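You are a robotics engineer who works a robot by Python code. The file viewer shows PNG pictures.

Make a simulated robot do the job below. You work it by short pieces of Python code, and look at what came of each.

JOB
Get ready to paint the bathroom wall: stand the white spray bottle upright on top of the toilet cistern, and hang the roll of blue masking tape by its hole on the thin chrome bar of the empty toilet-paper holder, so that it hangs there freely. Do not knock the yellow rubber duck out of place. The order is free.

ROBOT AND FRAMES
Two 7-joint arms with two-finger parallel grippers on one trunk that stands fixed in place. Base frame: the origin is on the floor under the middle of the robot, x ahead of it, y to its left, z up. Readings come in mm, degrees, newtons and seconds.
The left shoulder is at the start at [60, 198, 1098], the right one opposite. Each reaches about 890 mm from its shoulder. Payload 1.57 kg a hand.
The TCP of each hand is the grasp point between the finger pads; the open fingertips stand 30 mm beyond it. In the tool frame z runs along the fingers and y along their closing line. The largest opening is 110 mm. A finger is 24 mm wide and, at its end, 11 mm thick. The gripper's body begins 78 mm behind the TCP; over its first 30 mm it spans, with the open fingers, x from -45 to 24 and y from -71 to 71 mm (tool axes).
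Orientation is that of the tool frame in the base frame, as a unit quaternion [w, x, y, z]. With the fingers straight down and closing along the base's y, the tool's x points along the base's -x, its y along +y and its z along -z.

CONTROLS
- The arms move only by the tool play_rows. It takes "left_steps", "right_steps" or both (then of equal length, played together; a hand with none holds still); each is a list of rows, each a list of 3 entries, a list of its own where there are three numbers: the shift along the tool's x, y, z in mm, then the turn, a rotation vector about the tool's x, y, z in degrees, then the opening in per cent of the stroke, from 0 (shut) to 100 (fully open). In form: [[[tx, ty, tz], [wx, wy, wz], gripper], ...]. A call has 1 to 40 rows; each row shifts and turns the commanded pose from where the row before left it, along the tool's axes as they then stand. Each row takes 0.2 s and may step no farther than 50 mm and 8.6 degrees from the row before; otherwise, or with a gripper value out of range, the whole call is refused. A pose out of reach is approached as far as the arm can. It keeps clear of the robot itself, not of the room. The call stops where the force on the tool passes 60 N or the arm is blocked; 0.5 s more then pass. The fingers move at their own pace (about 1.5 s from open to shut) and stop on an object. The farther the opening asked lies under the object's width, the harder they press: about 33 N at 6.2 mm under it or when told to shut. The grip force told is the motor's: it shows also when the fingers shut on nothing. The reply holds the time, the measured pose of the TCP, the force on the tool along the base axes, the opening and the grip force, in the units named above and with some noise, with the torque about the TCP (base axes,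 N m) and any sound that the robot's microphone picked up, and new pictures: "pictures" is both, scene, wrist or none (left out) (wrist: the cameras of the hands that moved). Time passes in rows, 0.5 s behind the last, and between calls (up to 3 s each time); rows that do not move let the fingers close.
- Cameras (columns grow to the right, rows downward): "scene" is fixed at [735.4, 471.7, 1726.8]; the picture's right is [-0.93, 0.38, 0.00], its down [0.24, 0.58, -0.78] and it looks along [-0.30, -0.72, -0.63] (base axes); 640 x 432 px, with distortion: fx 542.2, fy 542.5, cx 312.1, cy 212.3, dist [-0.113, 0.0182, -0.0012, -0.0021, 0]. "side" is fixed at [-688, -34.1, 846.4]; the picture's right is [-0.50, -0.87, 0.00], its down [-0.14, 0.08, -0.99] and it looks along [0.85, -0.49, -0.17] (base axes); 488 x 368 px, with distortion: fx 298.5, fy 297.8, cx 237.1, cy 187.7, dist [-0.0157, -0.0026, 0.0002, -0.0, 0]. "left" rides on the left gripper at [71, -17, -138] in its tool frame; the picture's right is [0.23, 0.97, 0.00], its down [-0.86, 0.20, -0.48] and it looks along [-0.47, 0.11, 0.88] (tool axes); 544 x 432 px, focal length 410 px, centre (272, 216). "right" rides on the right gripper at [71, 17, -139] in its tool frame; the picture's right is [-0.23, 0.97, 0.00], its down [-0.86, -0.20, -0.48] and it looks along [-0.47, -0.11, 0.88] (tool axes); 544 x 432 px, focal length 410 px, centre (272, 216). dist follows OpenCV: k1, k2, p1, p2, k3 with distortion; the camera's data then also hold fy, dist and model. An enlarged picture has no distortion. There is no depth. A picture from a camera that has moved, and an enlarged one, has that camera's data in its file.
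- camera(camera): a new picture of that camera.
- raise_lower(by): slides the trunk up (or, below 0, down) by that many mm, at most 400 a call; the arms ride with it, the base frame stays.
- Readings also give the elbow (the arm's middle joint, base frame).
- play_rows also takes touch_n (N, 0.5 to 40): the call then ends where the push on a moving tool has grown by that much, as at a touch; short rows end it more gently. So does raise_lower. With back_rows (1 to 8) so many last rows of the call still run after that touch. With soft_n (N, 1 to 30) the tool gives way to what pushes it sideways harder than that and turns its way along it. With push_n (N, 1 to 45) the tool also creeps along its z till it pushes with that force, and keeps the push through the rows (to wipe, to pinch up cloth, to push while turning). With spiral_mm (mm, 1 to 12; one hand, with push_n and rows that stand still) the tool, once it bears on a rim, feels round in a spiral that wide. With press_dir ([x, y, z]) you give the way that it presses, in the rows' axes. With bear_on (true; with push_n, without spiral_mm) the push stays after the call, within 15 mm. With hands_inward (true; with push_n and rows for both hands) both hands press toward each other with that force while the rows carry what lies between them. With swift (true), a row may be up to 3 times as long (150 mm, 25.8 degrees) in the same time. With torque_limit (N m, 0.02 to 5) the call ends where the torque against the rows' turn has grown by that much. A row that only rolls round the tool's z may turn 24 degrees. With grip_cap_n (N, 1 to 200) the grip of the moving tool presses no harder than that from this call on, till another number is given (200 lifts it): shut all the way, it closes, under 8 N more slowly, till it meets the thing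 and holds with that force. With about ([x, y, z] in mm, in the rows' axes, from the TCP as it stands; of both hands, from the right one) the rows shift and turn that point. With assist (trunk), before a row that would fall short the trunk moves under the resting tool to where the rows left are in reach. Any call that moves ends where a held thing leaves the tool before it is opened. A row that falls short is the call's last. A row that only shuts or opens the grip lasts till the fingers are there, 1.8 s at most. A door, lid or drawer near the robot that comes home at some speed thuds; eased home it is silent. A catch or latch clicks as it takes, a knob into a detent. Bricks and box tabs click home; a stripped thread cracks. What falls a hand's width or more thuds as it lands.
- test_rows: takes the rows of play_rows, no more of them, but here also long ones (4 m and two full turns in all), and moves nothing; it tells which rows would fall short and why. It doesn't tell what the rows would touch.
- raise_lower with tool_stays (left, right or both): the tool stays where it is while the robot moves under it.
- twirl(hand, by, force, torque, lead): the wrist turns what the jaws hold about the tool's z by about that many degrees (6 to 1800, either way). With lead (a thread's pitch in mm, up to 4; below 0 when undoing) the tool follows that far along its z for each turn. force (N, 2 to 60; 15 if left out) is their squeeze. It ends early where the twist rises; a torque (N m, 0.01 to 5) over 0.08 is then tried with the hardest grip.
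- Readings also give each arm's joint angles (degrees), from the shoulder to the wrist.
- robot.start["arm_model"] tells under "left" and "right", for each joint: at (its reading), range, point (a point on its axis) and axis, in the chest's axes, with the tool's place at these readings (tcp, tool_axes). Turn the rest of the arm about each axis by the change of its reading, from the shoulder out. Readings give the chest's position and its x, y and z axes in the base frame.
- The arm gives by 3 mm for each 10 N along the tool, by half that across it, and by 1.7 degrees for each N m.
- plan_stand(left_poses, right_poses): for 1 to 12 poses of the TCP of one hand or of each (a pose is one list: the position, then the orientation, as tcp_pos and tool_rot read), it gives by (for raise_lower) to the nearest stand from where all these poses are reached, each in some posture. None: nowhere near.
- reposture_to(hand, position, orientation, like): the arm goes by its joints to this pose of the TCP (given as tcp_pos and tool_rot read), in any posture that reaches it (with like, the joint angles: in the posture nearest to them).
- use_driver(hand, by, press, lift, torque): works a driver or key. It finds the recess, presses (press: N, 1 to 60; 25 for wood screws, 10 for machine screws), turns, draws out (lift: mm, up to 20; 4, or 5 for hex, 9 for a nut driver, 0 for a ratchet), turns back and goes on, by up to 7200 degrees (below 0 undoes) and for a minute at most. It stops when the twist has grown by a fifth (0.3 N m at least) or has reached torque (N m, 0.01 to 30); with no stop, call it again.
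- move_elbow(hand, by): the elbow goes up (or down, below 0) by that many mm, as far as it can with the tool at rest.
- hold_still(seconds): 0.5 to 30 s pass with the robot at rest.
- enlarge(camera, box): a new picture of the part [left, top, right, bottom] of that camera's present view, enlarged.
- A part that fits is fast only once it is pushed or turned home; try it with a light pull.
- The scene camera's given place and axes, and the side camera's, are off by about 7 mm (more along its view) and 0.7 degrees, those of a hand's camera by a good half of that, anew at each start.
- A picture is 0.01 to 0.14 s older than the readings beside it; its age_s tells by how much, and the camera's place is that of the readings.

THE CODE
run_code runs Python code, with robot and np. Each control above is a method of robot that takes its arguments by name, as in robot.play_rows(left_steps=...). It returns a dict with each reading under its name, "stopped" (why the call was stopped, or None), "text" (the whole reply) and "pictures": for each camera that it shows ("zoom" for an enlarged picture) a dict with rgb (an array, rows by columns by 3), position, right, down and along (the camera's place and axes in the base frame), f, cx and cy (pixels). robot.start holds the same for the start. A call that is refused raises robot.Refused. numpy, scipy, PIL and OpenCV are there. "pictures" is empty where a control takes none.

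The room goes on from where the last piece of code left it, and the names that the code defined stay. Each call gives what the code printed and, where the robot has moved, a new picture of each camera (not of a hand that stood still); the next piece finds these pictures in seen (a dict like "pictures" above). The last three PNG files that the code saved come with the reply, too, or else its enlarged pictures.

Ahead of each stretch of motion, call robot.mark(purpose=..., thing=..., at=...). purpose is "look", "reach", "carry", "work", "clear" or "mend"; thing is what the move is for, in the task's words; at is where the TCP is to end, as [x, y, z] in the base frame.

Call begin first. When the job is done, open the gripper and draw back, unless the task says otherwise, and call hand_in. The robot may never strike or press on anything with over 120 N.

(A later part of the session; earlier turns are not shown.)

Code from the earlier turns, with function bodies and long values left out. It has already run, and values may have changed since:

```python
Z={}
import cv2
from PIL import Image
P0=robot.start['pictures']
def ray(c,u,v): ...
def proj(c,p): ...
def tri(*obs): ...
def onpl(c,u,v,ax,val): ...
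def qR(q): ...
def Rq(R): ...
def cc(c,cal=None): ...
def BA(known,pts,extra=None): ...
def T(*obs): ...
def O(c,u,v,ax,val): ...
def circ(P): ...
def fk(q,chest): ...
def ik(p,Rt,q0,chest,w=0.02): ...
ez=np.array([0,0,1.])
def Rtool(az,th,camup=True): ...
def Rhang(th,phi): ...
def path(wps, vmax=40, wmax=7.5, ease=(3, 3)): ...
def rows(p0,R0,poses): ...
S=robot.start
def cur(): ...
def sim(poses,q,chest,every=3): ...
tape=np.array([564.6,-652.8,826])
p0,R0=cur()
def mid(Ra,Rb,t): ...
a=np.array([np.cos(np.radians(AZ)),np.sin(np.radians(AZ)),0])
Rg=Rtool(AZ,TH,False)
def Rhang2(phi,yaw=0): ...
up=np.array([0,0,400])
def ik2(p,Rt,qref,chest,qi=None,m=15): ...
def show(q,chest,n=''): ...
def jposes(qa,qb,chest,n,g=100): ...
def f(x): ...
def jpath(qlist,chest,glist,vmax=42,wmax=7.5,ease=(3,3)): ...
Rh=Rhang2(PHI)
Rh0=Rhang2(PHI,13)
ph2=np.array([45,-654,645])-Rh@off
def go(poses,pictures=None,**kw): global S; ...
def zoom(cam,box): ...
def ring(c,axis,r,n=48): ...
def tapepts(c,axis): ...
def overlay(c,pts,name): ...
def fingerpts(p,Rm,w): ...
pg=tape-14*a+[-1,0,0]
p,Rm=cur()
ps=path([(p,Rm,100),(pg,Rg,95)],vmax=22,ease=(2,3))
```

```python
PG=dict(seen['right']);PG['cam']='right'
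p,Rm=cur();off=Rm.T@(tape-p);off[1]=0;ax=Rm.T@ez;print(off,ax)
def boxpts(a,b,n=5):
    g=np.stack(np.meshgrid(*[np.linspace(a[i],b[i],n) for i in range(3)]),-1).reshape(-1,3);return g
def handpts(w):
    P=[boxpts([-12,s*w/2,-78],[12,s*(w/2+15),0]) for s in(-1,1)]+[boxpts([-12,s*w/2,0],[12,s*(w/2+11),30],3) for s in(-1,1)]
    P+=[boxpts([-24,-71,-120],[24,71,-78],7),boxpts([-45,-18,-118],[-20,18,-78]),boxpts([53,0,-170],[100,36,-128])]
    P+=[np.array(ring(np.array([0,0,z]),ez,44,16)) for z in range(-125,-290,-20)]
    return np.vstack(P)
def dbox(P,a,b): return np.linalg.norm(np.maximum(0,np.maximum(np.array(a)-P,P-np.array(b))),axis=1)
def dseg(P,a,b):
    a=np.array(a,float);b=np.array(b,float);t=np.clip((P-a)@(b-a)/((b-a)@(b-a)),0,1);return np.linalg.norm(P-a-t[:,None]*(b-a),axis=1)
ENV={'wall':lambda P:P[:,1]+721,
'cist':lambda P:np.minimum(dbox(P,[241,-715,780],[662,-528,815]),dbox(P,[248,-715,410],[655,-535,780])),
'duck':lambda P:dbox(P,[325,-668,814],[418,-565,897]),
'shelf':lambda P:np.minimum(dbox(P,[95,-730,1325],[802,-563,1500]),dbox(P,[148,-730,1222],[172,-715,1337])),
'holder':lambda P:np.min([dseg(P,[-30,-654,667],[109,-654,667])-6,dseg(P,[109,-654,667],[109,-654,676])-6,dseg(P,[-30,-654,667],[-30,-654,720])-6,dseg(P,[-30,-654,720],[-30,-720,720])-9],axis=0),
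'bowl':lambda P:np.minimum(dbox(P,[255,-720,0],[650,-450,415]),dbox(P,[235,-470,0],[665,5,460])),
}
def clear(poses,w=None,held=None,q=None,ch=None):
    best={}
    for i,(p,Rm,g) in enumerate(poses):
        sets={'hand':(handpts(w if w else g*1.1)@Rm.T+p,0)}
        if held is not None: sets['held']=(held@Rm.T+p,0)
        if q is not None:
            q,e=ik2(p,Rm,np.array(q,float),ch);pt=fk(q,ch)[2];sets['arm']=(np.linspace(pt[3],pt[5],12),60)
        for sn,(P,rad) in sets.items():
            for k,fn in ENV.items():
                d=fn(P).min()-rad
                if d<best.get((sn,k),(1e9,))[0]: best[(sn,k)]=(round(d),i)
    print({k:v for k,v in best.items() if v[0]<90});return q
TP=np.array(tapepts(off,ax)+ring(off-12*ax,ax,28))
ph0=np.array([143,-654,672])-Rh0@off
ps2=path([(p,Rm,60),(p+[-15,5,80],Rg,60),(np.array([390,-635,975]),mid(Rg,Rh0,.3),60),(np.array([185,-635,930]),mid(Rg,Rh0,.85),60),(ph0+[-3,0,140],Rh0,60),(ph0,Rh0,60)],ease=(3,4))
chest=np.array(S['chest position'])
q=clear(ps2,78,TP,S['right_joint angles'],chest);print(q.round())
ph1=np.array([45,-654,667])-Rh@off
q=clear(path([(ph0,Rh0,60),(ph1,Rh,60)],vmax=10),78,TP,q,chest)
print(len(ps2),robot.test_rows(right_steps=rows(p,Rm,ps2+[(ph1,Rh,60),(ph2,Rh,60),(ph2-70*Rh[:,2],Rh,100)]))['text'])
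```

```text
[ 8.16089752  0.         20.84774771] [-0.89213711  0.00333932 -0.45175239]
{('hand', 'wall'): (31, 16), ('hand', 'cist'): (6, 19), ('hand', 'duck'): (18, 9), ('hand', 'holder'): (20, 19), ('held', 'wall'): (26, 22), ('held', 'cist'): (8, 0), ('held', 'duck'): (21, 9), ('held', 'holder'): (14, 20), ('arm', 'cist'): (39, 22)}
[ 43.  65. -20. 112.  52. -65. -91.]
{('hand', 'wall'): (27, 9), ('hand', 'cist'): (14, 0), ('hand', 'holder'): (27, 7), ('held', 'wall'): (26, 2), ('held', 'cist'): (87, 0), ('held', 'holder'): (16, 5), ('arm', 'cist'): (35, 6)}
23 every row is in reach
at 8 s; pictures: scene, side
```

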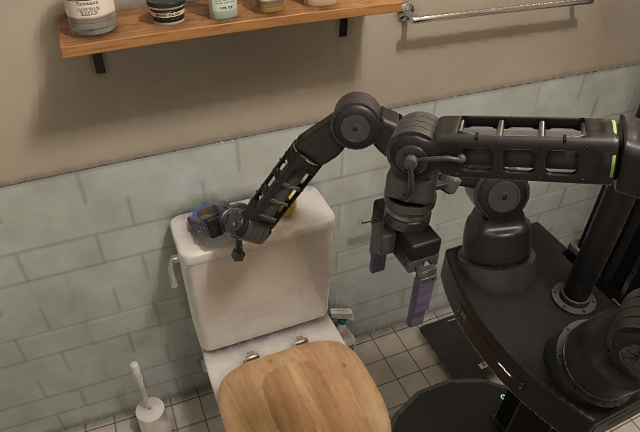

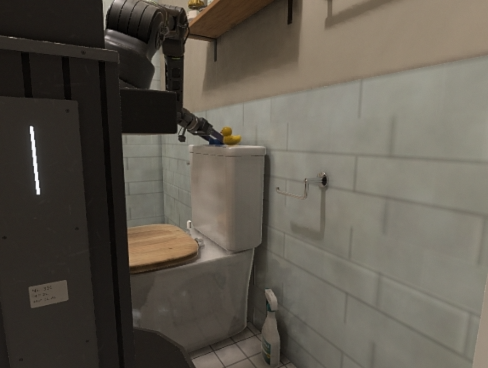

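```python
PHI=27;Rh=Rhang2(PHI);Rh0=Rhang2(PHI,21)
ph0=np.array([143,-654,672])-Rh0@off;ph1=np.array([45,-654,667])-Rh@off;ph2=np.array([45,-654,646])-Rh@off
ps2=path([(p,Rm,60),(p+[-15,5,90],Rg,60),(np.array([385,-630,1003]),mid(Rg,Rh0,.3),60),(np.array([180,-630,940]),mid(Rg,Rh0,.85),60),(ph0+[-3,3,140],Rh0,60),(ph0,Rh0,60)],ease=(3,4))
q=clear(ps2[2:],78,TP,S['right_joint angles'],chest);print(q.round())
q=clear(path([(ph0,Rh0,60),(ph1,Rh,60)],vmax=10),78,TP,q,chest)
print(len(ps2),robot.test_rows(right_steps=rows(p,Rm,ps2+[(ph1,Rh,60),(ph2,Rh,60),(ph2-70*Rh[:,2],Rh,100)]))['text'])
```

```text
{('hand', 'wall'): (36, 21), ('hand', 'cist'): (26, 18), ('hand', 'duck'): (41, 8), ('hand', 'holder'): (17, 18), ('held', 'wall'): (26, 21), ('held', 'cist'): (65, 0), ('held', 'duck'): (47, 8), ('held', 'holder'): (13, 19), ('arm', 'cist'): (61, 21)}
[ 35.  72. -31. 115.  46. -66. -77.]
{('hand', 'wall'): (29, 11), ('hand', 'cist'): (32, 0), ('hand', 'holder'): (26, 6), ('held', 'wall'): (26, 6), ('held', 'cist'): (82, 0), ('held', 'holder'): (15, 2), ('arm', 'cist'): (39, 11)}
24 every row is in reach
at 8 s; pictures: scene, side
```

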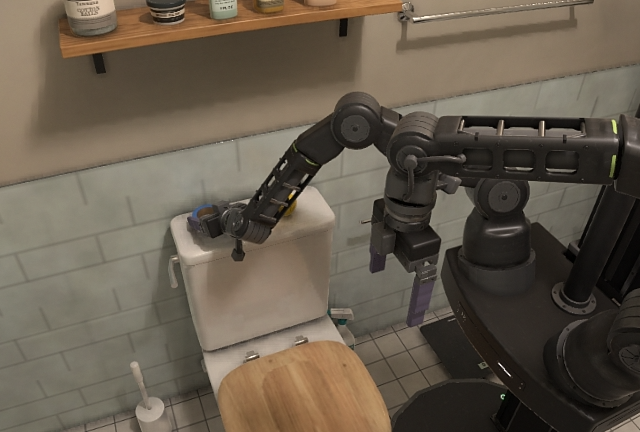

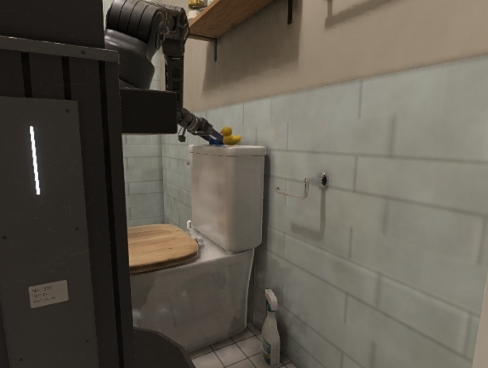

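```python
robot.mark(purpose="carry",thing="roll of blue masking tape",at=[float(v) for v in ph2])
r=go(ps2)
p,Rm=cur();tc=p+Rm@off;print(tc,Rm@ax)
barpts=[np.array([x,-654,667.]) for x in range(-30,110,10)]+[np.array([109.3,-655,679.7])]
Z['s_h0']=zoom('side',[250,160,330,220]);overlay(Z['s_h0'],tapepts(tc,-Rm@ax)[::2]+barpts,'a.png')
Z['r_h0']=zoom('right',[120,20,420,260]);overlay(Z['r_h0'],tapepts(tc,-Rm@ax)[::2]+barpts,'b.png')
Z['c_h0']=zoom('scene',[300,190,406,262]);overlay(Z['c_h0'],tapepts(tc,Rm@ax)[::2]+barpts,'c.png')
```

```text
clock: 13.5
left_tcp_pos: [389.7, -25.4, 1126.6]
left_tool_rot: [-0.001, 0.0, 1.0, 0.001]
left_wrist_force: [0.5, -0.9, -0.9]
left_moment: [0.02, 0.0, -0.01]
left_gripper_width: 109.9
left_grip_force: 0.1
left_joint angles: [-59.4, 18.2, -20.4, 96.8, -9.3, 79.1, 42.1]
left_elbow: [132.6, 198.2, 1397.9]
right_tcp_pos: [152.1, -636.7, 678.5]
right_tool_rot: [-0.102, -0.03, 0.839, -0.534]
right_wrist_force: [0.0, -0.2, -0.8]
right_moment: [0.03, -0.01, 0.0]
right_gripper_width: 77.7
right_grip_force: 32.8
right_joint angles: [40.4, 69.1, -26.6, 115.0, 42.9, -69.5, -80.7]
right_elbow: [277.8, -421.5, 1098.6]
right joints allow a turn about the tool's z of: [260.0, -150.0]
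trunk travel left (down, up): [-546.0, 44.0]
chest position: [1.2, -1.2, 1098.0]
chest axes: [[1.0, 0.0, -0.0011], [0.0, 1.0, 0.0014], [0.0011, -0.0014, 1.0]]
[ 141.22438309 -655.02307721  671.62870962] [9.34265738e-01 3.56576961e-01 6.33937408e-04]
at 13 s; pictures: scene, right, side, a.png, b.png, c.png
```

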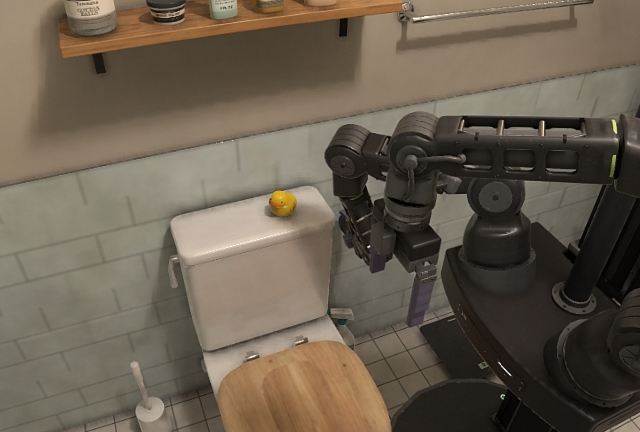

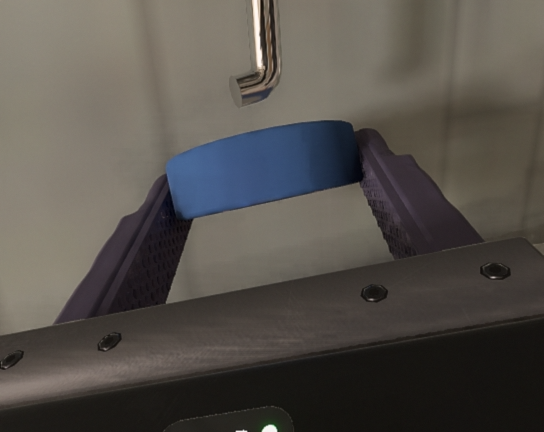

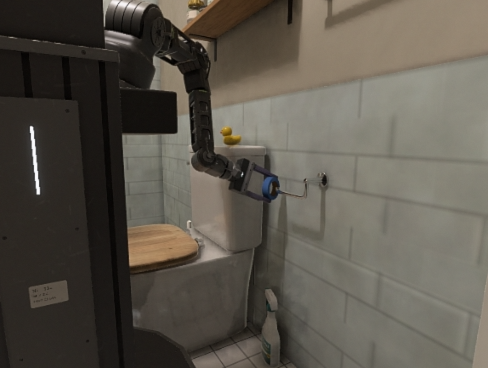

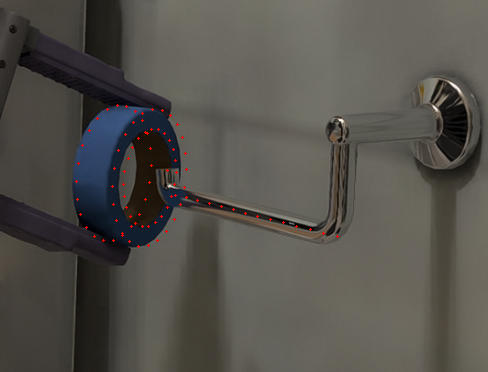

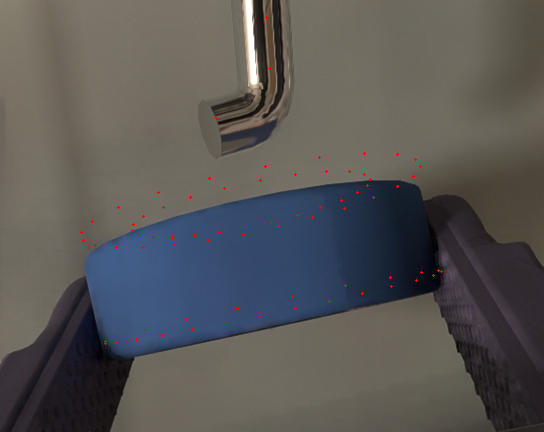

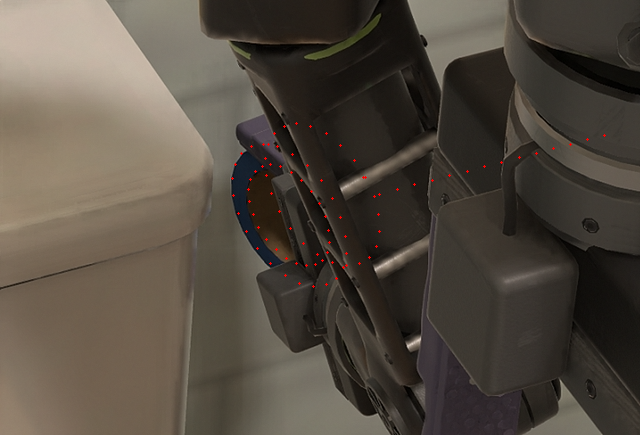

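```python
off2=off+2.5*ax
def hp(c,Rm_): return (np.array(c,float)-Rm_@off2,Rm_,60)
p,Rm=cur()
ps3=path([(p,Rm,60),hp([105,-654,671],mid(Rh0,Rh,.45)),hp([62,-654,666],Rh),hp([47,-654,646.5],Rh)],vmax=16,wmax=4,ease=(2,4))
TP=np.array(tapepts(off2,ax)+ring(off2-12*ax,ax,28))
clear(ps3,78,TP,S['right_joint angles'],chest)
r=go(ps3+[ps3[-1]]*2)
z=zoom('side',[250,160,330,220])
```

```text
{('hand', 'wall'): (29, 9), ('hand', 'cist'): (36, 0), ('hand', 'holder'): (15, 9), ('held', 'wall'): (26, 2), ('held', 'cist'): (86, 0), ('held', 'holder'): (2, 9), ('arm', 'cist'): (34, 5)}
clock: 15.9
left_tcp_pos: [389.6, -25.5, 1126.6]
left_tool_rot: [-0.001, 0.0, 1.0, 0.001]
left_wrist_force: [0.1, -0.2, -0.7]
left_mean force: [0.31, 0.31, 0.38]
left_moment: [0.02, -0.01, -0.03]
left_gripper_width: 109.9
left_grip_force: 0.1
left_joint angles: [-59.4, 18.3, -20.4, 97.0, -9.3, 78.9, 42.1]
left_elbow: [133.9, 195.5, 1402.5]
right_tcp_pos: [60.3, -640.6, 654.2]
right_tool_rot: [-0.198, 0.119, 0.83, -0.508]
right_wrist_force: [0.0, 0.1, -0.4]
right_mean force: [0.3, 0.05, -0.37]
right_moment: [-0.03, 0.01, -0.01]
right_gripper_width: 77.7
right_grip_force: 32.9
right_joint angles: [48.5, 71.6, -24.3, 107.4, 58.0, -62.8, -83.5]
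right_elbow: [250.9, -445.2, 1081.5]
right joints allow a turn about the tool's z of: [270.0, -130.0]
trunk travel left (down, up): [-546.0, 44.0]
chest position: [0.7, -1.4, 1098.9]
chest axes: [[1.0, 0.0, -0.001], [0.0, 1.0, 0.0014], [0.001, -0.0014, 1.0]]
at 16 s; pictures: scene, right, side, 053_zoom.png
```

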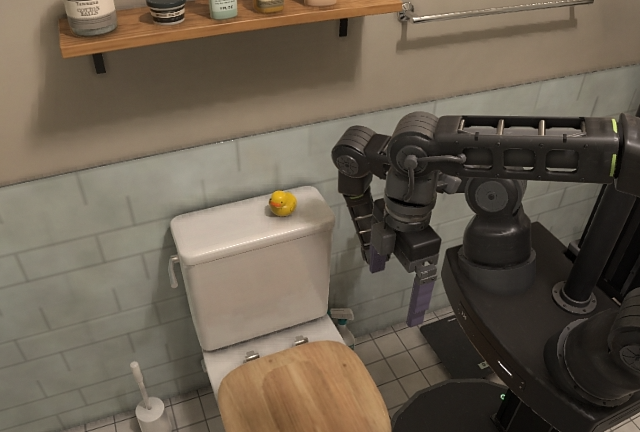

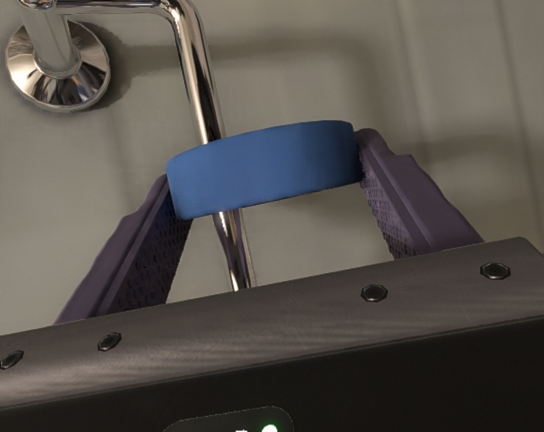

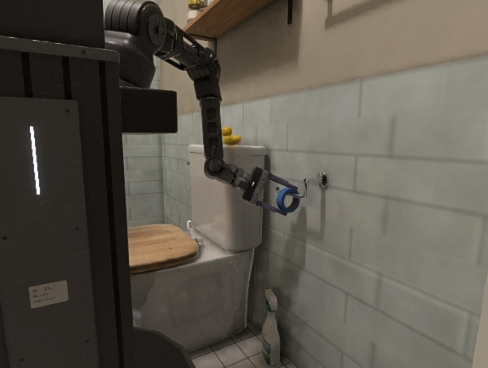

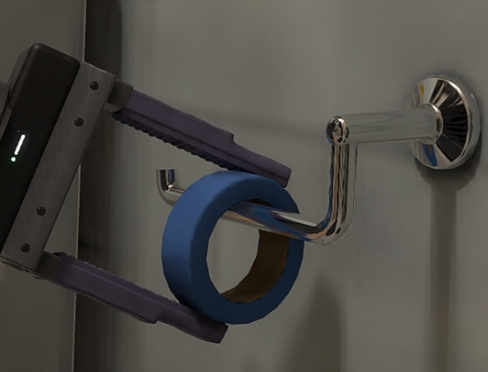

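```python
BAZ=-17.5
ba=np.array([np.cos(np.radians(BAZ)),np.sin(np.radians(BAZ)),0]);bn=np.cross(ez,ba);b0=np.array([140.2,-667,0])
def inb(c,u,v,n=0):
    o,d=ray(cc(c),u,v);t=((b0+n*bn-o)@bn)/(d@bn);P=o+t*d-b0;return np.round([P@ba,P[2]],1)
def inz(c,u,v,z):
    P=O(c,u,v,2,z)-b0;return np.round([P@ba,P@bn],1)
c=Z['scene_bottle']
print('head side',[inb(c,u,v,12) for u,v in [(238,136),(237,158),(280,166),(330,166),(358,175),(368,168),(358,136),(300,135)]])
print('collar/neck',[inb(c,u,v,0) for u,v in [(277,172),(329,172),(279,192),(326,192),(281,205),(322,207),(345,240),(372,277),(374,320),(240,172),(250,163)]])
c=Z['right_bh']
print('head top',[inz(c,u,v,258) for u,v in [(334,120),(336,235),(372,120),(372,238),(345,88)]],[inz(c,u,v,235) for u,v in [(384,120),(382,238)]])
print('body',[inz(c,u,v,60) for u,v in [(410,43),(410,222),(456,130)]])
c=Z['side_bottle']
for v,u0,u1 in [(128,210,243),(145,212,242),(190,195,251),(260,187,263),(330,187,262)]:
    o,d=ray(cc(c),u0,v);t=np.linalg.norm((b0-o)[:2])/np.linalg.norm(d[:2]);A=o+t*d
    o,d=ray(cc(c),u1,v);B=o+t*d;print('z',A[2].round(),'width',np.linalg.norm(A-B).round(1),((A+B)/2).round())
Z['side_head']=zoom('side',[232,278,312,338])
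```

```text
head side [array([ 43.4, 266.3]), array([ 43.4, 246. ]), array([ 16.6, 236.2]), array([-14.4, 233.5]), array([-32.4, 223.5]), array([-38.2, 229.5]), array([-30.3, 260. ]), array([  5.5, 264. ])]
collar/neck [array([ 16.2, 216.3]), array([-16.4, 213.4]), array([ 14.2, 197.1]), array([-15.5, 194.4]), array([ 12.4, 184.4]), array([-13.7, 180.1]), array([-30.1, 146.3]), array([-49.7, 107.4]), array([-53.7,  62.8]), array([ 39.3, 218.3]), array([ 33.4, 226.3])]
head top [array([-22.3, -12.8]), array([ 39.7, -13.5]), array([-23.8,   8.7]), array([39.8,  7.5]), array([-39.3,  -6.1])] [array([-22.2,  11.9]), array([42.9,  9.6])]
body [array([-54.4,   1.6]), array([57.9,  0.6]), array([-3.5, 32.3])]
z 198.0 width 29.8 [ 141. -667.  199.]
z 181.0 width 27.2 [ 140. -667.  182.]
z 135.0 width 51.1 [ 142. -666.  136.]
z 63.0 width 70.1 [ 140. -669.   65.]
z -10.0 width 69.9 [ 140. -670.   -8.]
at 16 s; pictures: 055_zoom.png
```

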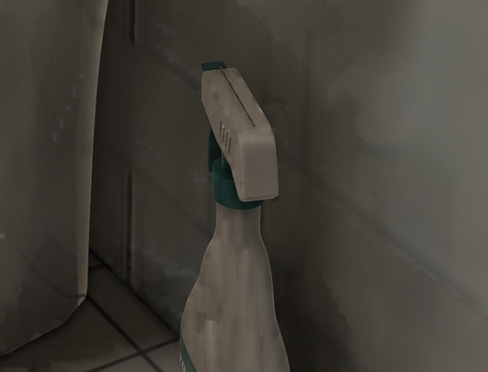

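```python
c=Z['side_rf']
for X in (152.9-15,152.9-24):
    print([ (O(c,u,v,0,X)-p0).round() for u,v in [(151,38),(364,83),(364,35),(152,0),(364,0)]])
PH=dict(seen['right']);PH['cam']='right'
print('rose centre',T((Z['side_holder'],384,123),(PH,58,62)))
p,Rm=cur()
Z['s_h2']=zoom('side',[215,150,315,225])
overlay(Z['s_h2'],[p+Rm@[24,y,z] for y in(-71,-60,-50,50,60,71) for z in(-78,-108,-125)]+fingerpts(p,Rm,77.7),'a.png')
```

```text
[array([-15.,  56.,  77.]), array([-15., -59.,  80.]), array([-15., -58., 102.]), array([-15.,  56.,  93.]), array([-15., -58., 117.])]
[array([-24.,  61.,  73.]), array([-24., -53.,  76.]), array([-24., -53.,  98.]), array([-24.,  60.,  89.]), array([-24., -53., 113.])]
rose centre (array([ -31.8, -721.6,  720. ]), [0.6, 0.6])
at 16 s; pictures: a.png
```

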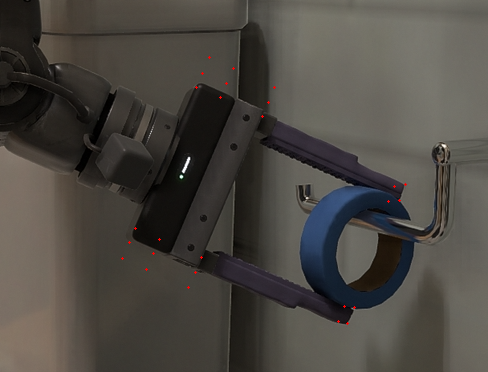

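```python
def handpts(w):
    P=[boxpts([-12,s*w/2,-92],[12,s*(w/2+16),0]) for s in(-1,1)]+[boxpts([-12,s*w/2,0],[12,s*(w/2+11),30],3) for s in(-1,1)]
    P+=[boxpts([-24,-59,-125],[24,59,-78],7),boxpts([-45,-18,-118],[-20,18,-78]),boxpts([53,0,-170],[100,36,-128])]
    P+=[np.array(ring(np.array([0,0,z]),ez,44,16)) for z in range(-125,-290,-20)]
    return np.vstack(P)
ENV['tape']=lambda P:np.hypot(np.maximum(0,np.abs(P[:,0]-47)-12),np.maximum(0,np.hypot(P[:,1]+654,P[:,2]-645)-40))
p,Rm=cur();qn=np.array(S['right_joint angles']);chest=np.array(S['chest position']);ch2=chest-up
BT=45
Rb=Rtool(-19,BT,False);pb=b0-1*ba+[0,0,250];pbpre=pb-85*Rb[:,2]+[0,6,0]
pw=p-55*Rm[:,2]
qw,e=ik2(pw,Rm,qn,chest);show(qw,chest,'w')
Rd=Rtool(-30,BT,False);pd=np.array([70,-530,745.])
Rp=Rtool(-35,BT,False);pp=np.array([515,-612,1064.])
for nm,qi in (('A',[60,60,-20,110,100,55,-140]),('B',[60,60,-20,110,-70,-55,20])):
    qd,e=ik2(pd,Rd,qw,chest,qi);show(qd,chest,f'{nm} down {e:.1f}')
    qg,e=ik2(pb,Rb,qd,ch2);show(qg,ch2,f'{nm} bottle {e:.1f}')
    for t in np.linspace(0,1,5)[1:-1]: show(qw+(qd-qw)*t,chest)
    tr=jpath([qw,qd],chest,[100,60],vmax=80,wmax=14,ease=(0,0))
    carry=path([(np.array([140,-520,720.]),Rb,0),(np.array([160,-520,950.]),Rb,0),(np.array([330,-490,1095.]),mid(Rb,Rp,.5),0),(np.array([480,-545,1105.]),Rp,0),(pp+[0,0,15],Rp,0)],vmax=80,ease=(0,0))
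    seq=[(pw,Rm,100)]+tr+[(pbpre+up,Rb,60),(pb+up,Rb,60),(pb+up+[0,10,40],Rb,0),(np.array([140,-520,720.]),Rb,0)]+carry
    print(len(tr),len(seq),robot.test_rows(right_steps=rows(p,Rm,seq))['text'])
    q=qg
    for a_,b_,g in carry:
        q,e=ik2(a_,b_,q,chest);show(q,chest,f'   {e:.1f}')
```

```text
w tcp [  85. -597.  677.] z [-0.45 -0.8  -0.41] q [ 42.  69. -22. 115.  63. -66. -82.] elb [ 273. -425. 1102.] wr [ 194. -403.  775.] cam [  84. -450.  733.]
A down 10.3 tcp [  71. -534.  746.] z [ 0.61 -0.33 -0.72] q [  69.   48.  -47.  130.  111.   81. -172.] elb [ 122. -488. 1193.] wr [ -76. -455.  923.] cam [ -48. -447.  799.]
A bottle 0.0 tcp [ 139. -667.  250.] z [ 0.67 -0.23 -0.71] q [  76.   62.  -32.   91.  107.   67. -158.] elb [ 111. -505.  712.] wr [ -23. -611.  422.] cam [   4. -602.  298.]
 tcp [ -29. -507.  629.] z [-0.65 -0.26 -0.72] q [  49.   64.  -29.  119.   75.  -29. -104.] elb [ 238. -452. 1122.] wr [ 128. -444.  803.] cam [  12. -423.  755.]
 tcp [ -25. -424.  614.] z [-0.34  0.17 -0.92] q [  56.   59.  -35.  122.   87.    7. -127.] elb [ 200. -472. 1144.] wr [  58. -466.  838.] cam [ -25. -400.  769.]
 tcp [  41. -439.  643.] z [ 0.22  0.13 -0.97] q [  63.   53.  -41.  126.   99.   44. -149.] elb [ 160. -484. 1168.] wr [ -12. -470.  879.] cam [ -38. -402.  774.]
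11 25 right hand would fall short: row 9, 10, 16, 17 (row 9: joint 1, 7 at its end (1 is at the shoulder); short by 10.0 mm and 3.0 degrees; another posture of the arm reaches the last pose; with assist the robot looks for a place from which the rows are in reach)
   0.5 tcp [ 142. -520.  799.] z [ 0.67 -0.23 -0.71] q [  50.   40.  -59.  137.  106.   80. -172.] elb [ 175. -447. 1245.] wr [ -20. -465.  971.] cam [   7. -456.  847.]
   0.1 tcp [ 149. -520.  878.] z [ 0.67 -0.23 -0.71] q [  33.   17.  -76.  142.   90.   66. -162.] elb [ 125. -378. 1344.] wr [ -14. -464. 1049.] cam [  14. -456.  926.]
   0.1 tcp [ 161. -520.  955.] z [ 0.67 -0.23 -0.71] q [ -19.   21. -129.  143.   80.   69. -146.] elb [ 152. -299. 1378.] wr [-1.000e+00 -4.640e+02  1.127e+03] cam [  26. -456. 1003.]
   0.1 tcp [ 203. -510. 1021.] z [ 0.66 -0.25 -0.71] q [ -35.   38. -143.  144.   80.   76. -129.] elb [ 208. -217. 1371.] wr [  43. -450. 1192.] cam [  70. -442. 1069.]
   0.1 tcp [ 264. -497. 1069.] z [ 0.65 -0.28 -0.71] q [ -48.   51. -147.  143.   81.   73. -109.] elb [ 222. -133. 1356.] wr [ 107. -428. 1241.] cam [ 135. -422. 1117.]
   0.1 tcp [ 337. -490. 1096.] z [ 0.63 -0.32 -0.71] q [ -54.   59. -140.  138.   85.   67.  -91.] elb [ 228.  -84. 1333.] wr [ 184. -411. 1268.] cam [ 213. -407. 1144.]
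   0.0 tcp [ 413. -508. 1102.] z [ 0.6  -0.37 -0.71] q [ -50.   62. -129.  128.   89.   61.  -76.] elb [ 251.  -83. 1315.] wr [ 268. -417. 1274.] cam [ 296. -415. 1150.]
   0.0 tcp [ 482. -547. 1105.] z [ 0.58 -0.41 -0.71] q [ -40.   62. -119.  113.   91.   57.  -65.] elb [ 284. -117. 1298.] wr [ 341. -448. 1277.] cam [ 370. -448. 1153.]
   0.0 tcp [ 515. -612. 1079.] z [ 0.58 -0.41 -0.71] q [ -24.   60. -109.  100.   95.   56.  -65.] elb [ 312. -184. 1280.] wr [ 374. -513. 1251.] cam [ 403. -513. 1127.]
B down 0.0 tcp [  70. -530.  745.] z [ 0.61 -0.35 -0.71] q [ 90.  39. -26. 130. -75. -68.  -1.] elb [  43. -480. 1229.] wr [ -79. -444.  917.] cam [ -50. -441.  793.]
B bottle 0.0 tcp [ 139. -667.  250.] z [ 0.67 -0.23 -0.71] q [ 84.  59. -21.  91. -80. -60.  20.] elb [  78. -508.  726.] wr [ -23. -611.  422.] cam [   4. -602.  298.]
 tcp [  92. -646.  677.] z [-0.16 -0.84 -0.52] q [ 54.  62. -23. 119.  28. -67. -62.] elb [ 216. -466. 1128.] wr [ 129. -442.  803.] cam [  49. -503.  727.]
 tcp [  93. -650.  687.] z [ 0.14 -0.77 -0.62] q [ 66.  54. -24. 123.  -6. -67. -41.] elb [ 155. -488. 1158.] wr [  58. -462.  836.] cam [  16. -520.  732.]
 tcp [  86. -610.  709.] z [ 0.41 -0.61 -0.68] q [ 78.  47. -25. 127. -41. -68. -21.] elb [  95. -493. 1192.] wr [ -13. -462.  874.] cam [ -15. -498.  753.]
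7 21 right hand would fall short: row 21 (row 21: joint 1 at its end (1 is at the shoulder); short by 35.0 mm and 0.0 degrees; another posture of the arm reaches the last pose; with assist the robot looks for a place from which the rows are in reach)
   0.0 tcp [ 142. -520.  799.] z [ 0.67 -0.23 -0.71] q [ 80.  25. -26. 137. -83. -60.   3.] elb [  72. -440. 1294.] wr [ -20. -464.  971.] cam [   7. -456.  847.]
   0.1 tcp [ 149. -520.  878.] z [ 0.67 -0.23 -0.71] q [ 79.   6. -27. 142. -96. -53.  18.] elb [  56. -363. 1363.] wr [ -14. -464. 1049.] cam [  14. -456.  926.]
   0.1 tcp [ 161. -520.  955.] z [ 0.67 -0.23 -0.71] q [  81.  -13.  -21.  143. -112.  -49.   41.] elb [  41. -271. 1400.] wr [-1.000e+00 -4.640e+02  1.127e+03] cam [  26. -456. 1003.]
   0.1 tcp [ 203. -510. 1021.] z [ 0.66 -0.25 -0.71] q [  84.  -28.   -9.  144. -120.  -46.   63.] elb [  42. -191. 1409.] wr [  43. -450. 1192.] cam [  70. -442. 1069.]
   0.1 tcp [ 264. -497. 1069.] z [ 0.65 -0.28 -0.71] q [  85.  -38.    7.  143. -121.  -42.   84.] elb [  49. -139. 1403.] wr [ 107. -428. 1241.] cam [ 135. -422. 1117.]
   0.0 tcp [ 337. -490. 1096.] z [ 0.63 -0.32 -0.71] q [  87.  -40.   24.  138. -120.  -36.  102.] elb [  66. -125. 1401.] wr [ 184. -411. 1268.] cam [ 213. -407. 1144.]
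   0.0 tcp [ 413. -508. 1102.] z [ 0.6  -0.37 -0.71] q [  98.  -35.   44.  128. -120.  -28.  117.] elb [ 106. -151. 1402.] wr [ 268. -417. 1274.] cam [ 296. -415. 1150.]
   0.0 tcp [ 482. -547. 1105.] z [ 0.58 -0.41 -0.71] q [ 115.  -26.   66.  113. -135.  -22.  137.] elb [ 142. -205. 1398.] wr [ 341. -448. 1277.] cam [ 370. -447. 1153.]
   29.3 tcp [ 495. -597. 1089.] z [ 0.61 -0.42 -0.67] q [ 129.   -9.   85.  107. -164.  -13.  155.] elb [ 117. -290. 1390.] wr [ 347. -495. 1253.] cam [ 381. -497. 1130.]
at 16 s; pictures: scene, side
```

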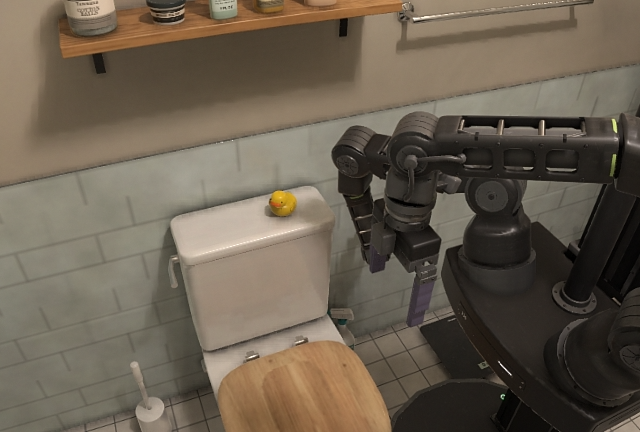

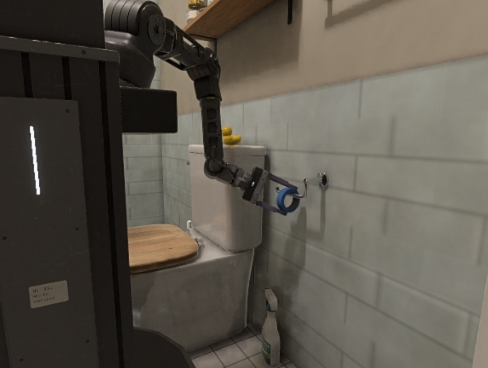

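```python
BT=43
Rb=Rtool(-19,BT,False);pb=b0-1*ba+[0,0,250];pbpre=pb-85*Rb[:,2]+[0,6,0]
def botpts():
    P=[]
    for z,A,B in [(0,50,29),(30,54,32),(65,54,32),(100,52,30),(140,34,23),(180,14,14),(205,15,15)]:
        P+=[b0+A*np.cos(t)*ba+B*np.sin(t)*bn+z*ez for t in np.linspace(0,2*np.pi,16,endpoint=False)]
    P+=[b0+s*ba+n*bn+z*ez for s,z in [(-38,228),(-30,262),(0,264),(44,264),(58,260),(58,246),(44,244),(16,235),(-14,233)] for n in(-12,12)]
    return np.array(P)
BP=(botpts()-pb)@Rb
Rd=Rtool(-25,BT,False);pd=np.array([70,-545,730.])
tr=path([(p,Rm,92),(p-45*Rm[:,2],Rm,92),(np.array([88,-560,695.]),mid(Rm,Rd,.3),80),(pd,Rd,58)],ease=(2,2))
qd=clear(tr,None,None,qn,chest);show(qd,chest);print(len(tr))
clear([(pd-[0,0,h],Rd,58) for h in range(0,401,20)])
ap=path([(pd-up,Rd,58),(pbpre,Rb,58),(pb,Rb,58)],ease=(2,3))
qg=clear(ap,None,None,qd,ch2);show(qg,ch2)
for az in (-19,-10,0):
    Rp=Rtool(az,BT,False);pp=np.array([530,-615,1064.])
    carry=path([(np.array([140,-535,720.]),Rb,0),(np.array([155,-520,950.]),Rb,0),(np.array([330,-490,1100.]),mid(Rb,Rp,.5),0),(np.array([490,-530,1100.]),Rp,0),(pp+[0,0,15],Rp,0)],vmax=60,ease=(0,0))
    seq=tr[1::2]+[tr[-1],(pbpre+up,Rb,60),(pb+up,Rb,60),(pb+up+[0,10,40],Rb,0),(np.array([140,-535,720.]),Rb,0)]+carry+[(pp,Rp,0),(pp-60*Rp[:,2]*[1.4,1.4,.3],Rp,0)]
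    print(az,len(seq),robot.test_rows(right_steps=rows(p,Rm,seq))['text'])
    q=clear(carry,24,BP,qg,chest);show(q,chest)
```

```text
{('hand', 'wall'): (34, 0), ('hand', 'cist'): (65, 0), ('hand', 'holder'): (27, 0), ('hand', 'tape'): (8, 0), ('arm', 'cist'): (44, 0), ('arm', 'shelf'): (68, 10)}
 tcp [  70. -545.  730.] z [ 0.66 -0.31 -0.68] q [ 97.  42. -19. 123. -81. -66.  -0.] elb [  19. -484. 1214.] wr [ -91. -470.  896.] cam [ -59. -466.  773.]
15
{('hand', 'holder'): (52, 2), ('hand', 'tape'): (22, 5)}
{('hand', 'wall'): (4, 6), ('hand', 'bowl'): (73, 6), ('arm', 'wall'): (52, 5), ('arm', 'holder'): (51, 3), ('arm', 'tape'): (15, 6)}
 tcp [ 139. -667.  250.] z [ 0.69 -0.24 -0.68] q [ 90.  58. -14.  90. -83. -58.  18.] elb [  52. -508.  727.] wr [ -29. -609.  416.] cam [   3. -602.  293.]
-19 27 right hand would fall short: row 25, 26, 27 (row 25: joint 1, 5 at its end (1 is at the shoulder); short by 55.0 mm and 0.0 degrees; another posture of the arm reaches the last pose; with assist the robot looks for a place from which the rows are in reach)
{('hand', 'wall'): (63, 12), ('hand', 'cist'): (63, 1), ('hand', 'shelf'): (20, 12), ('held', 'wall'): (71, 12), ('held', 'cist'): (0, 5), ('held', 'duck'): (31, 9), ('held', 'tape'): (83, 0), ('arm', 'shelf'): (13, 12)}
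 tcp [ 530. -615. 1079.] z [ 0.69 -0.24 -0.68] q [  39.    9.   -5.   94. -156.  -23.  130.] elb [ 122. -352. 1362.] wr [ 362. -557. 1245.] cam [ 394. -550. 1122.]
-10 27 every row is in reach
{('hand', 'wall'): (55, 12), ('hand', 'cist'): (63, 1), ('hand', 'shelf'): (13, 11), ('held', 'wall'): (74, 12), ('held', 'cist'): (0, 5), ('held', 'duck'): (30, 9), ('held', 'tape'): (83, 0), ('arm', 'wall'): (77, 12), ('arm', 'shelf'): (3, 12)}
 tcp [ 530. -615. 1079.] z [ 0.72 -0.13 -0.68] q [  54.   11.    8.   90. -151.  -31.  116.] elb [ 120. -368. 1352.] wr [ 355. -584. 1245.] cam [ 385. -572. 1122.]
0 27 every row is in reach
{('hand', 'wall'): (47, 12), ('hand', 'cist'): (63, 1), ('hand', 'shelf'): (6, 11), ('held', 'wall'): (74, 12), ('held', 'cist'): (0, 5), ('held', 'duck'): (29, 10), ('held', 'tape'): (83, 0), ('arm', 'wall'): (46, 12), ('arm', 'shelf'): (-4, 12)}
 tcp [ 530. -615. 1079.] z [ 0.73 -0.   -0.68] q [  62.   15.   16.   83. -150.  -41.  107.] elb [ 122. -388. 1338.] wr [ 352. -615. 1245.] cam [ 380. -598. 1122.]
at 16 s; pictures: scene, side
```

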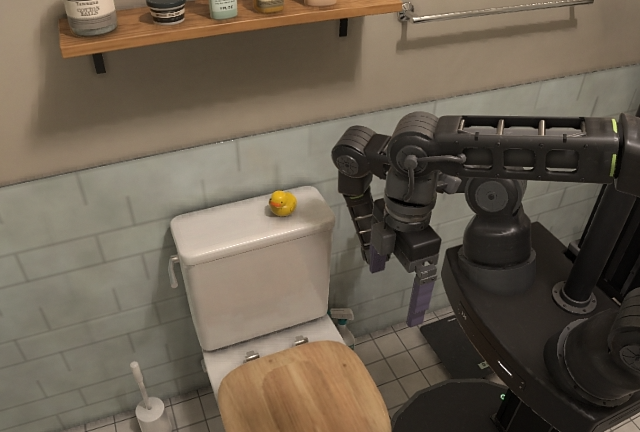

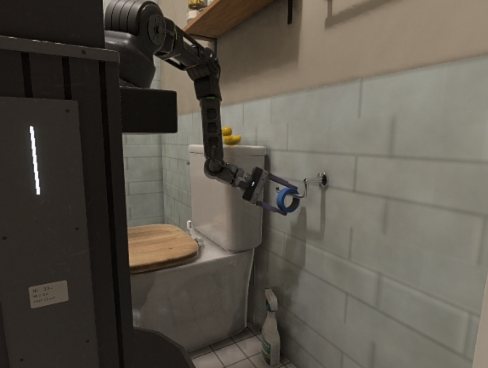

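```python
for BT,az in ((38,-12),(34,-15)):
    Rb=Rtool(-18.5,BT,False);pb=b0-1*ba+[0,0,249];pbpre=pb-85*Rb[:,2]+[0,4,0]
    BP=(botpts()-pb)@Rb
    Rd=Rtool(-32,BT+2,False);pd=np.array([62,-560,715.])
    tr=path([(p,Rm,92),(p-45*Rm[:,2],Rm,92),(np.array([84,-560,690.]),mid(Rm,Rd,.3),75),(pd,Rd,45)],ease=(2,2))
    qd=clear(tr[3:],None,None,qn,chest);show(qd,chest);print(len(tr))
    clear([(pd-[0,0,h],Rd,45) for h in range(0,401,20)])
    ap=path([(pd-up,Rd,45),(pbpre,Rb,45),(pb,Rb,45)],ease=(2,3))
    qg=clear(ap,None,None,qd,ch2);show(qg,ch2)
    Rp=Rtool(az,BT,False);pp=np.array([530,-612,1064.])
    carry=path([(np.array([140,-535,720.]),Rb,0),(np.array([150,-510,960.]),Rb,0),(np.array([260,-488,1085.]),mid(Rb,Rp,.5),0),(np.array([420,-492,1095.]),Rp,0),(np.array([515,-550,1092.]),Rp,0),(pp+[0,0,15],Rp,0)],vmax=50,ease=(0,0))
    seq=tr[1::2]+[tr[-1],(pbpre+up,Rb,60),(pb+up,Rb,60),(pb+up+[0,10,40],Rb,0),(np.array([140,-535,720.]),Rb,0)]+carry+[(pp,Rp,0),(pp-60*Rp[:,2]*[1.4,1.4,.3],Rp,0)]
    print(az,len(seq),robot.test_rows(right_steps=rows(p,Rm,seq))['text'])
    q=clear(carry,24,BP,qg,chest);show(q,chest)
```

```text
{('hand', 'cist'): (87, 0), ('hand', 'holder'): (45, 0), ('hand', 'tape'): (27, 8), ('arm', 'shelf'): (82, 7)}
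 tcp [  62. -560.  715.] z [ 0.65 -0.41 -0.64] q [105.  46. -12. 121. -77. -66.  -2.] elb [  -9. -485. 1196.] wr [ -96. -461.  871.] cam [ -58. -465.  750.]
15
{('hand', 'holder'): (41, 2), ('hand', 'tape'): (13, 3)}
{('hand', 'wall'): (11, 6), ('hand', 'bowl'): (75, 6), ('arm', 'wall'): (55, 5), ('arm', 'holder'): (58, 3), ('arm', 'tape'): (28, 6)}
 tcp [ 139. -667.  249.] z [ 0.75 -0.25 -0.62] q [ 97.  61.  -6.  87. -87. -59.  16.] elb [  20. -506.  714.] wr [ -42. -606.  399.] cam [  -1. -602.  279.]
-12 30 every row is in reach
{('hand', 'wall'): (61, 15), ('hand', 'cist'): (64, 1), ('hand', 'shelf'): (35, 14), ('held', 'wall'): (76, 15), ('held', 'cist'): (9, 6), ('held', 'duck'): (40, 12), ('held', 'tape'): (86, 1), ('arm', 'wall'): (89, 15), ('arm', 'shelf'): (17, 15)}
 tcp [ 530. -612. 1079.] z [ 0.77 -0.16 -0.62] q [  81.   11.   38.   96. -149.  -23.  113.] elb [  96. -378. 1350.] wr [ 343. -572. 1229.] cam [ 384. -564. 1109.]
{('hand', 'cist'): (88, 0), ('hand', 'holder'): (45, 0), ('hand', 'tape'): (27, 8), ('arm', 'shelf'): (84, 6)}
 tcp [  62. -560.  715.] z [ 0.69 -0.43 -0.59] q [113.  48.  -4. 119. -80. -66.  -4.] elb [ -41. -478. 1188.] wr [-105. -456.  858.] cam [ -60. -464.  739.]
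15
{('hand', 'holder'): (41, 2), ('hand', 'tape'): (12, 3)}
{('hand', 'wall'): (10, 6), ('hand', 'bowl'): (74, 6), ('arm', 'wall'): (58, 5), ('arm', 'holder'): (67, 4), ('arm', 'tape'): (44, 6)}
 tcp [ 139. -667.  249.] z [ 0.79 -0.26 -0.56] q [104.  63.   1.  85. -92. -59.  15.] elb [  -8. -502.  703.] wr [ -52. -603.  385.] cam [  -2. -601.  268.]
-15 30 every row is in reach
{('hand', 'wall'): (65, 15), ('hand', 'cist'): (64, 1), ('hand', 'shelf'): (51, 15), ('held', 'wall'): (75, 15), ('held', 'cist'): (9, 6), ('held', 'duck'): (40, 11), ('held', 'tape'): (86, 1), ('arm', 'shelf'): (30, 15)}
 tcp [ 530. -612. 1079.] z [ 0.8  -0.21 -0.56] q [  84.   10.   41.  100. -133.  -17.   98.] elb [  91. -374. 1354.] wr [ 335. -560. 1215.] cam [ 385. -555. 1098.]
at 16 s; pictures: scene, side
```

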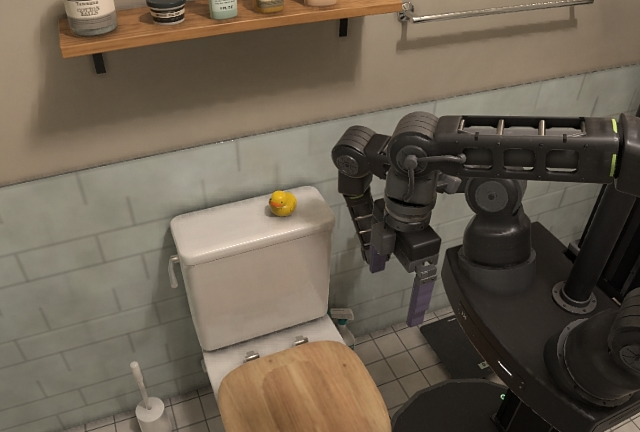

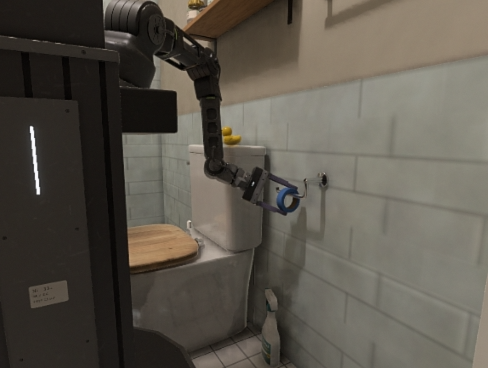

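```python
BT=35
Rb=Rtool(-18.5,BT,False);pb=b0-1*ba+[0,0,249];pbpre=pb-85*Rb[:,2]+[0,4,0]
Rd=Rtool(-34,BT+3,False);pd=np.array([65,-545,718.])
p,Rm=cur()
tr=[(p,Rm,92)]+path([(p,Rm,92),(p-45*Rm[:,2],Rm,92),(np.array([84,-558,690.]),mid(Rm,Rd,.3),75),(pd,Rd,45)],ease=(2,2))
qd=clear(tr[4:],None,None,qn,chest);clear([(pd-[0,0,h],Rd,45) for h in range(0,401,20)])
t=robot.test_rows(right_steps=rows(p,Rm,tr))['text'];print(t)
if t.startswith('every'):
    robot.mark(purpose="clear",thing="roll of blue masking tape",at=[float(v) for v in pd])
    r=go(tr)
    z=zoom('side',[250,160,330,220])
```

```text
{('hand', 'cist'): (87, 0), ('hand', 'holder'): (45, 0), ('hand', 'tape'): (33, 0), ('arm', 'shelf'): (82, 6)}
{('hand', 'holder'): (56, 2), ('hand', 'tape'): (25, 3)}
every row is in reach
clock: 20.7
left_tcp_pos: [389.6, -25.7, 1126.3]
left_tool_rot: [0.0, 0.0, 1.0, 0.001]
left_wrist_force: [0.1, 0.2, -0.4]
left_moment: [0.0, 0.0, 0.01]
left_gripper_width: 109.9
left_grip_force: 0.1
left_joint angles: [-59.3, 18.2, -20.2, 96.6, -9.3, 79.3, 42.1]
left_elbow: [135.2, 195.9, 1398.0]
right_tcp_pos: [67.6, -546.5, 714.8]
right_tool_rot: [0.417, 0.264, 0.859, -0.133]
right_wrist_force: [-0.2, -0.1, -0.2]
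right_moment: [-0.05, -0.03, 0.01]
right_gripper_width: 50.7
right_grip_force: 0.1
right_joint angles: [97.8, 48.1, -19.1, 124.6, -70.3, -74.8, -4.5]
right_elbow: [16.9, -490.2, 1182.4]
right joints allow a turn about the tool's z of: [180.0, -170.0]
trunk travel left (down, up): [-546.0, 44.0]
chest position: [0.3, -1.4, 1096.1]
chest axes: [[1.0, -0.0001, -0.0002], [0.0001, 1.0, 0.0014], [0.0002, -0.0014, 1.0]]
at 21 s; pictures: scene, right, side, 069_zoom.png
```

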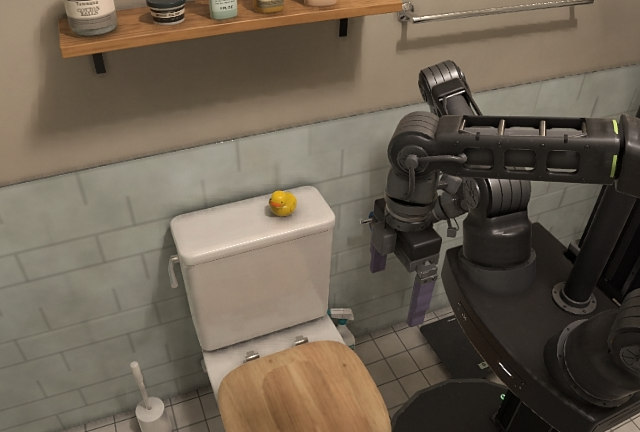

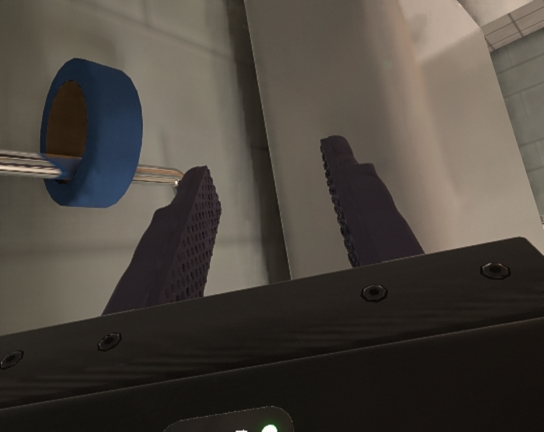

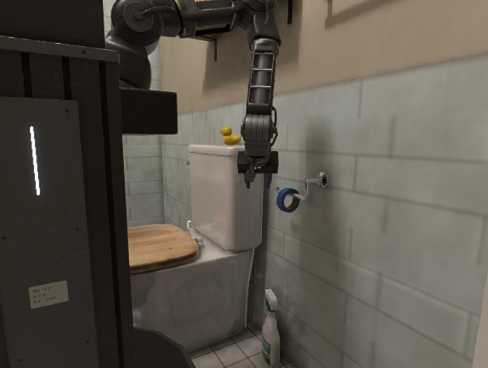

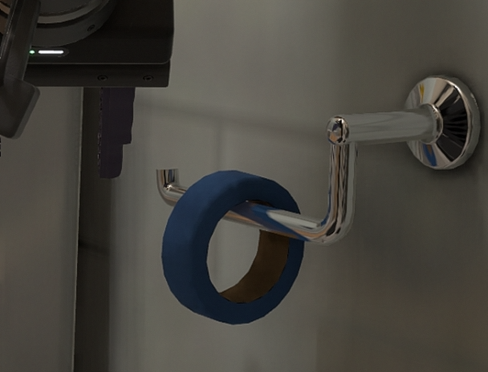

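```python
print('platform underside',O(P0['side'],177,132,1,-215))
p,Rm=cur();clear([(p-[0,0,h],Rm,46) for h in range(0,401,10)])
robot.mark(purpose="reach",thing="white spray bottle",at=[float(v) for v in pb])
S=robot.raise_lower(by=-400);print(S['text'])
```

```text
platform underside [-159.4 -215.   856.3]
{('hand', 'holder'): (54, 4), ('hand', 'tape'): (24, 6)}
clock: 26.2
left_tcp_pos: [390.6, -24.0, 727.6]
left_tool_rot: [0.0, 0.0, 1.0, 0.001]
left_wrist_force: [0.1, -0.3, 0.3]
left_moment: [0.05, 0.0, -0.05]
left_gripper_width: 109.9
left_grip_force: 0.0
left_joint angles: [-59.0, 18.2, -19.9, 96.6, -9.4, 79.2, 42.2]
left_elbow: [135.6, 197.6, 1002.2]
right_tcp_pos: [67.8, -546.0, 317.6]
right_tool_rot: [0.417, 0.264, 0.859, -0.133]
right_wrist_force: [-0.9, 0.7, 0.0]
right_moment: [0.04, 0.01, 0.0]
right_gripper_width: 50.7
right_grip_force: 0.1
right_joint angles: [98.6, 47.9, -18.2, 124.6, -70.5, -74.2, -4.7]
right_elbow: [11.2, -490.1, 781.8]
trunk travel left (down, up): [-146.0, 444.0]
chest position: [0.3, -1.5, 698.0]
chest axes: [[1.0, 0.0, -0.0002], [0.0, 1.0, 0.0014], [0.0002, -0.0014, 1.0]]
at 26 s; pictures: scene, right, left, side
```

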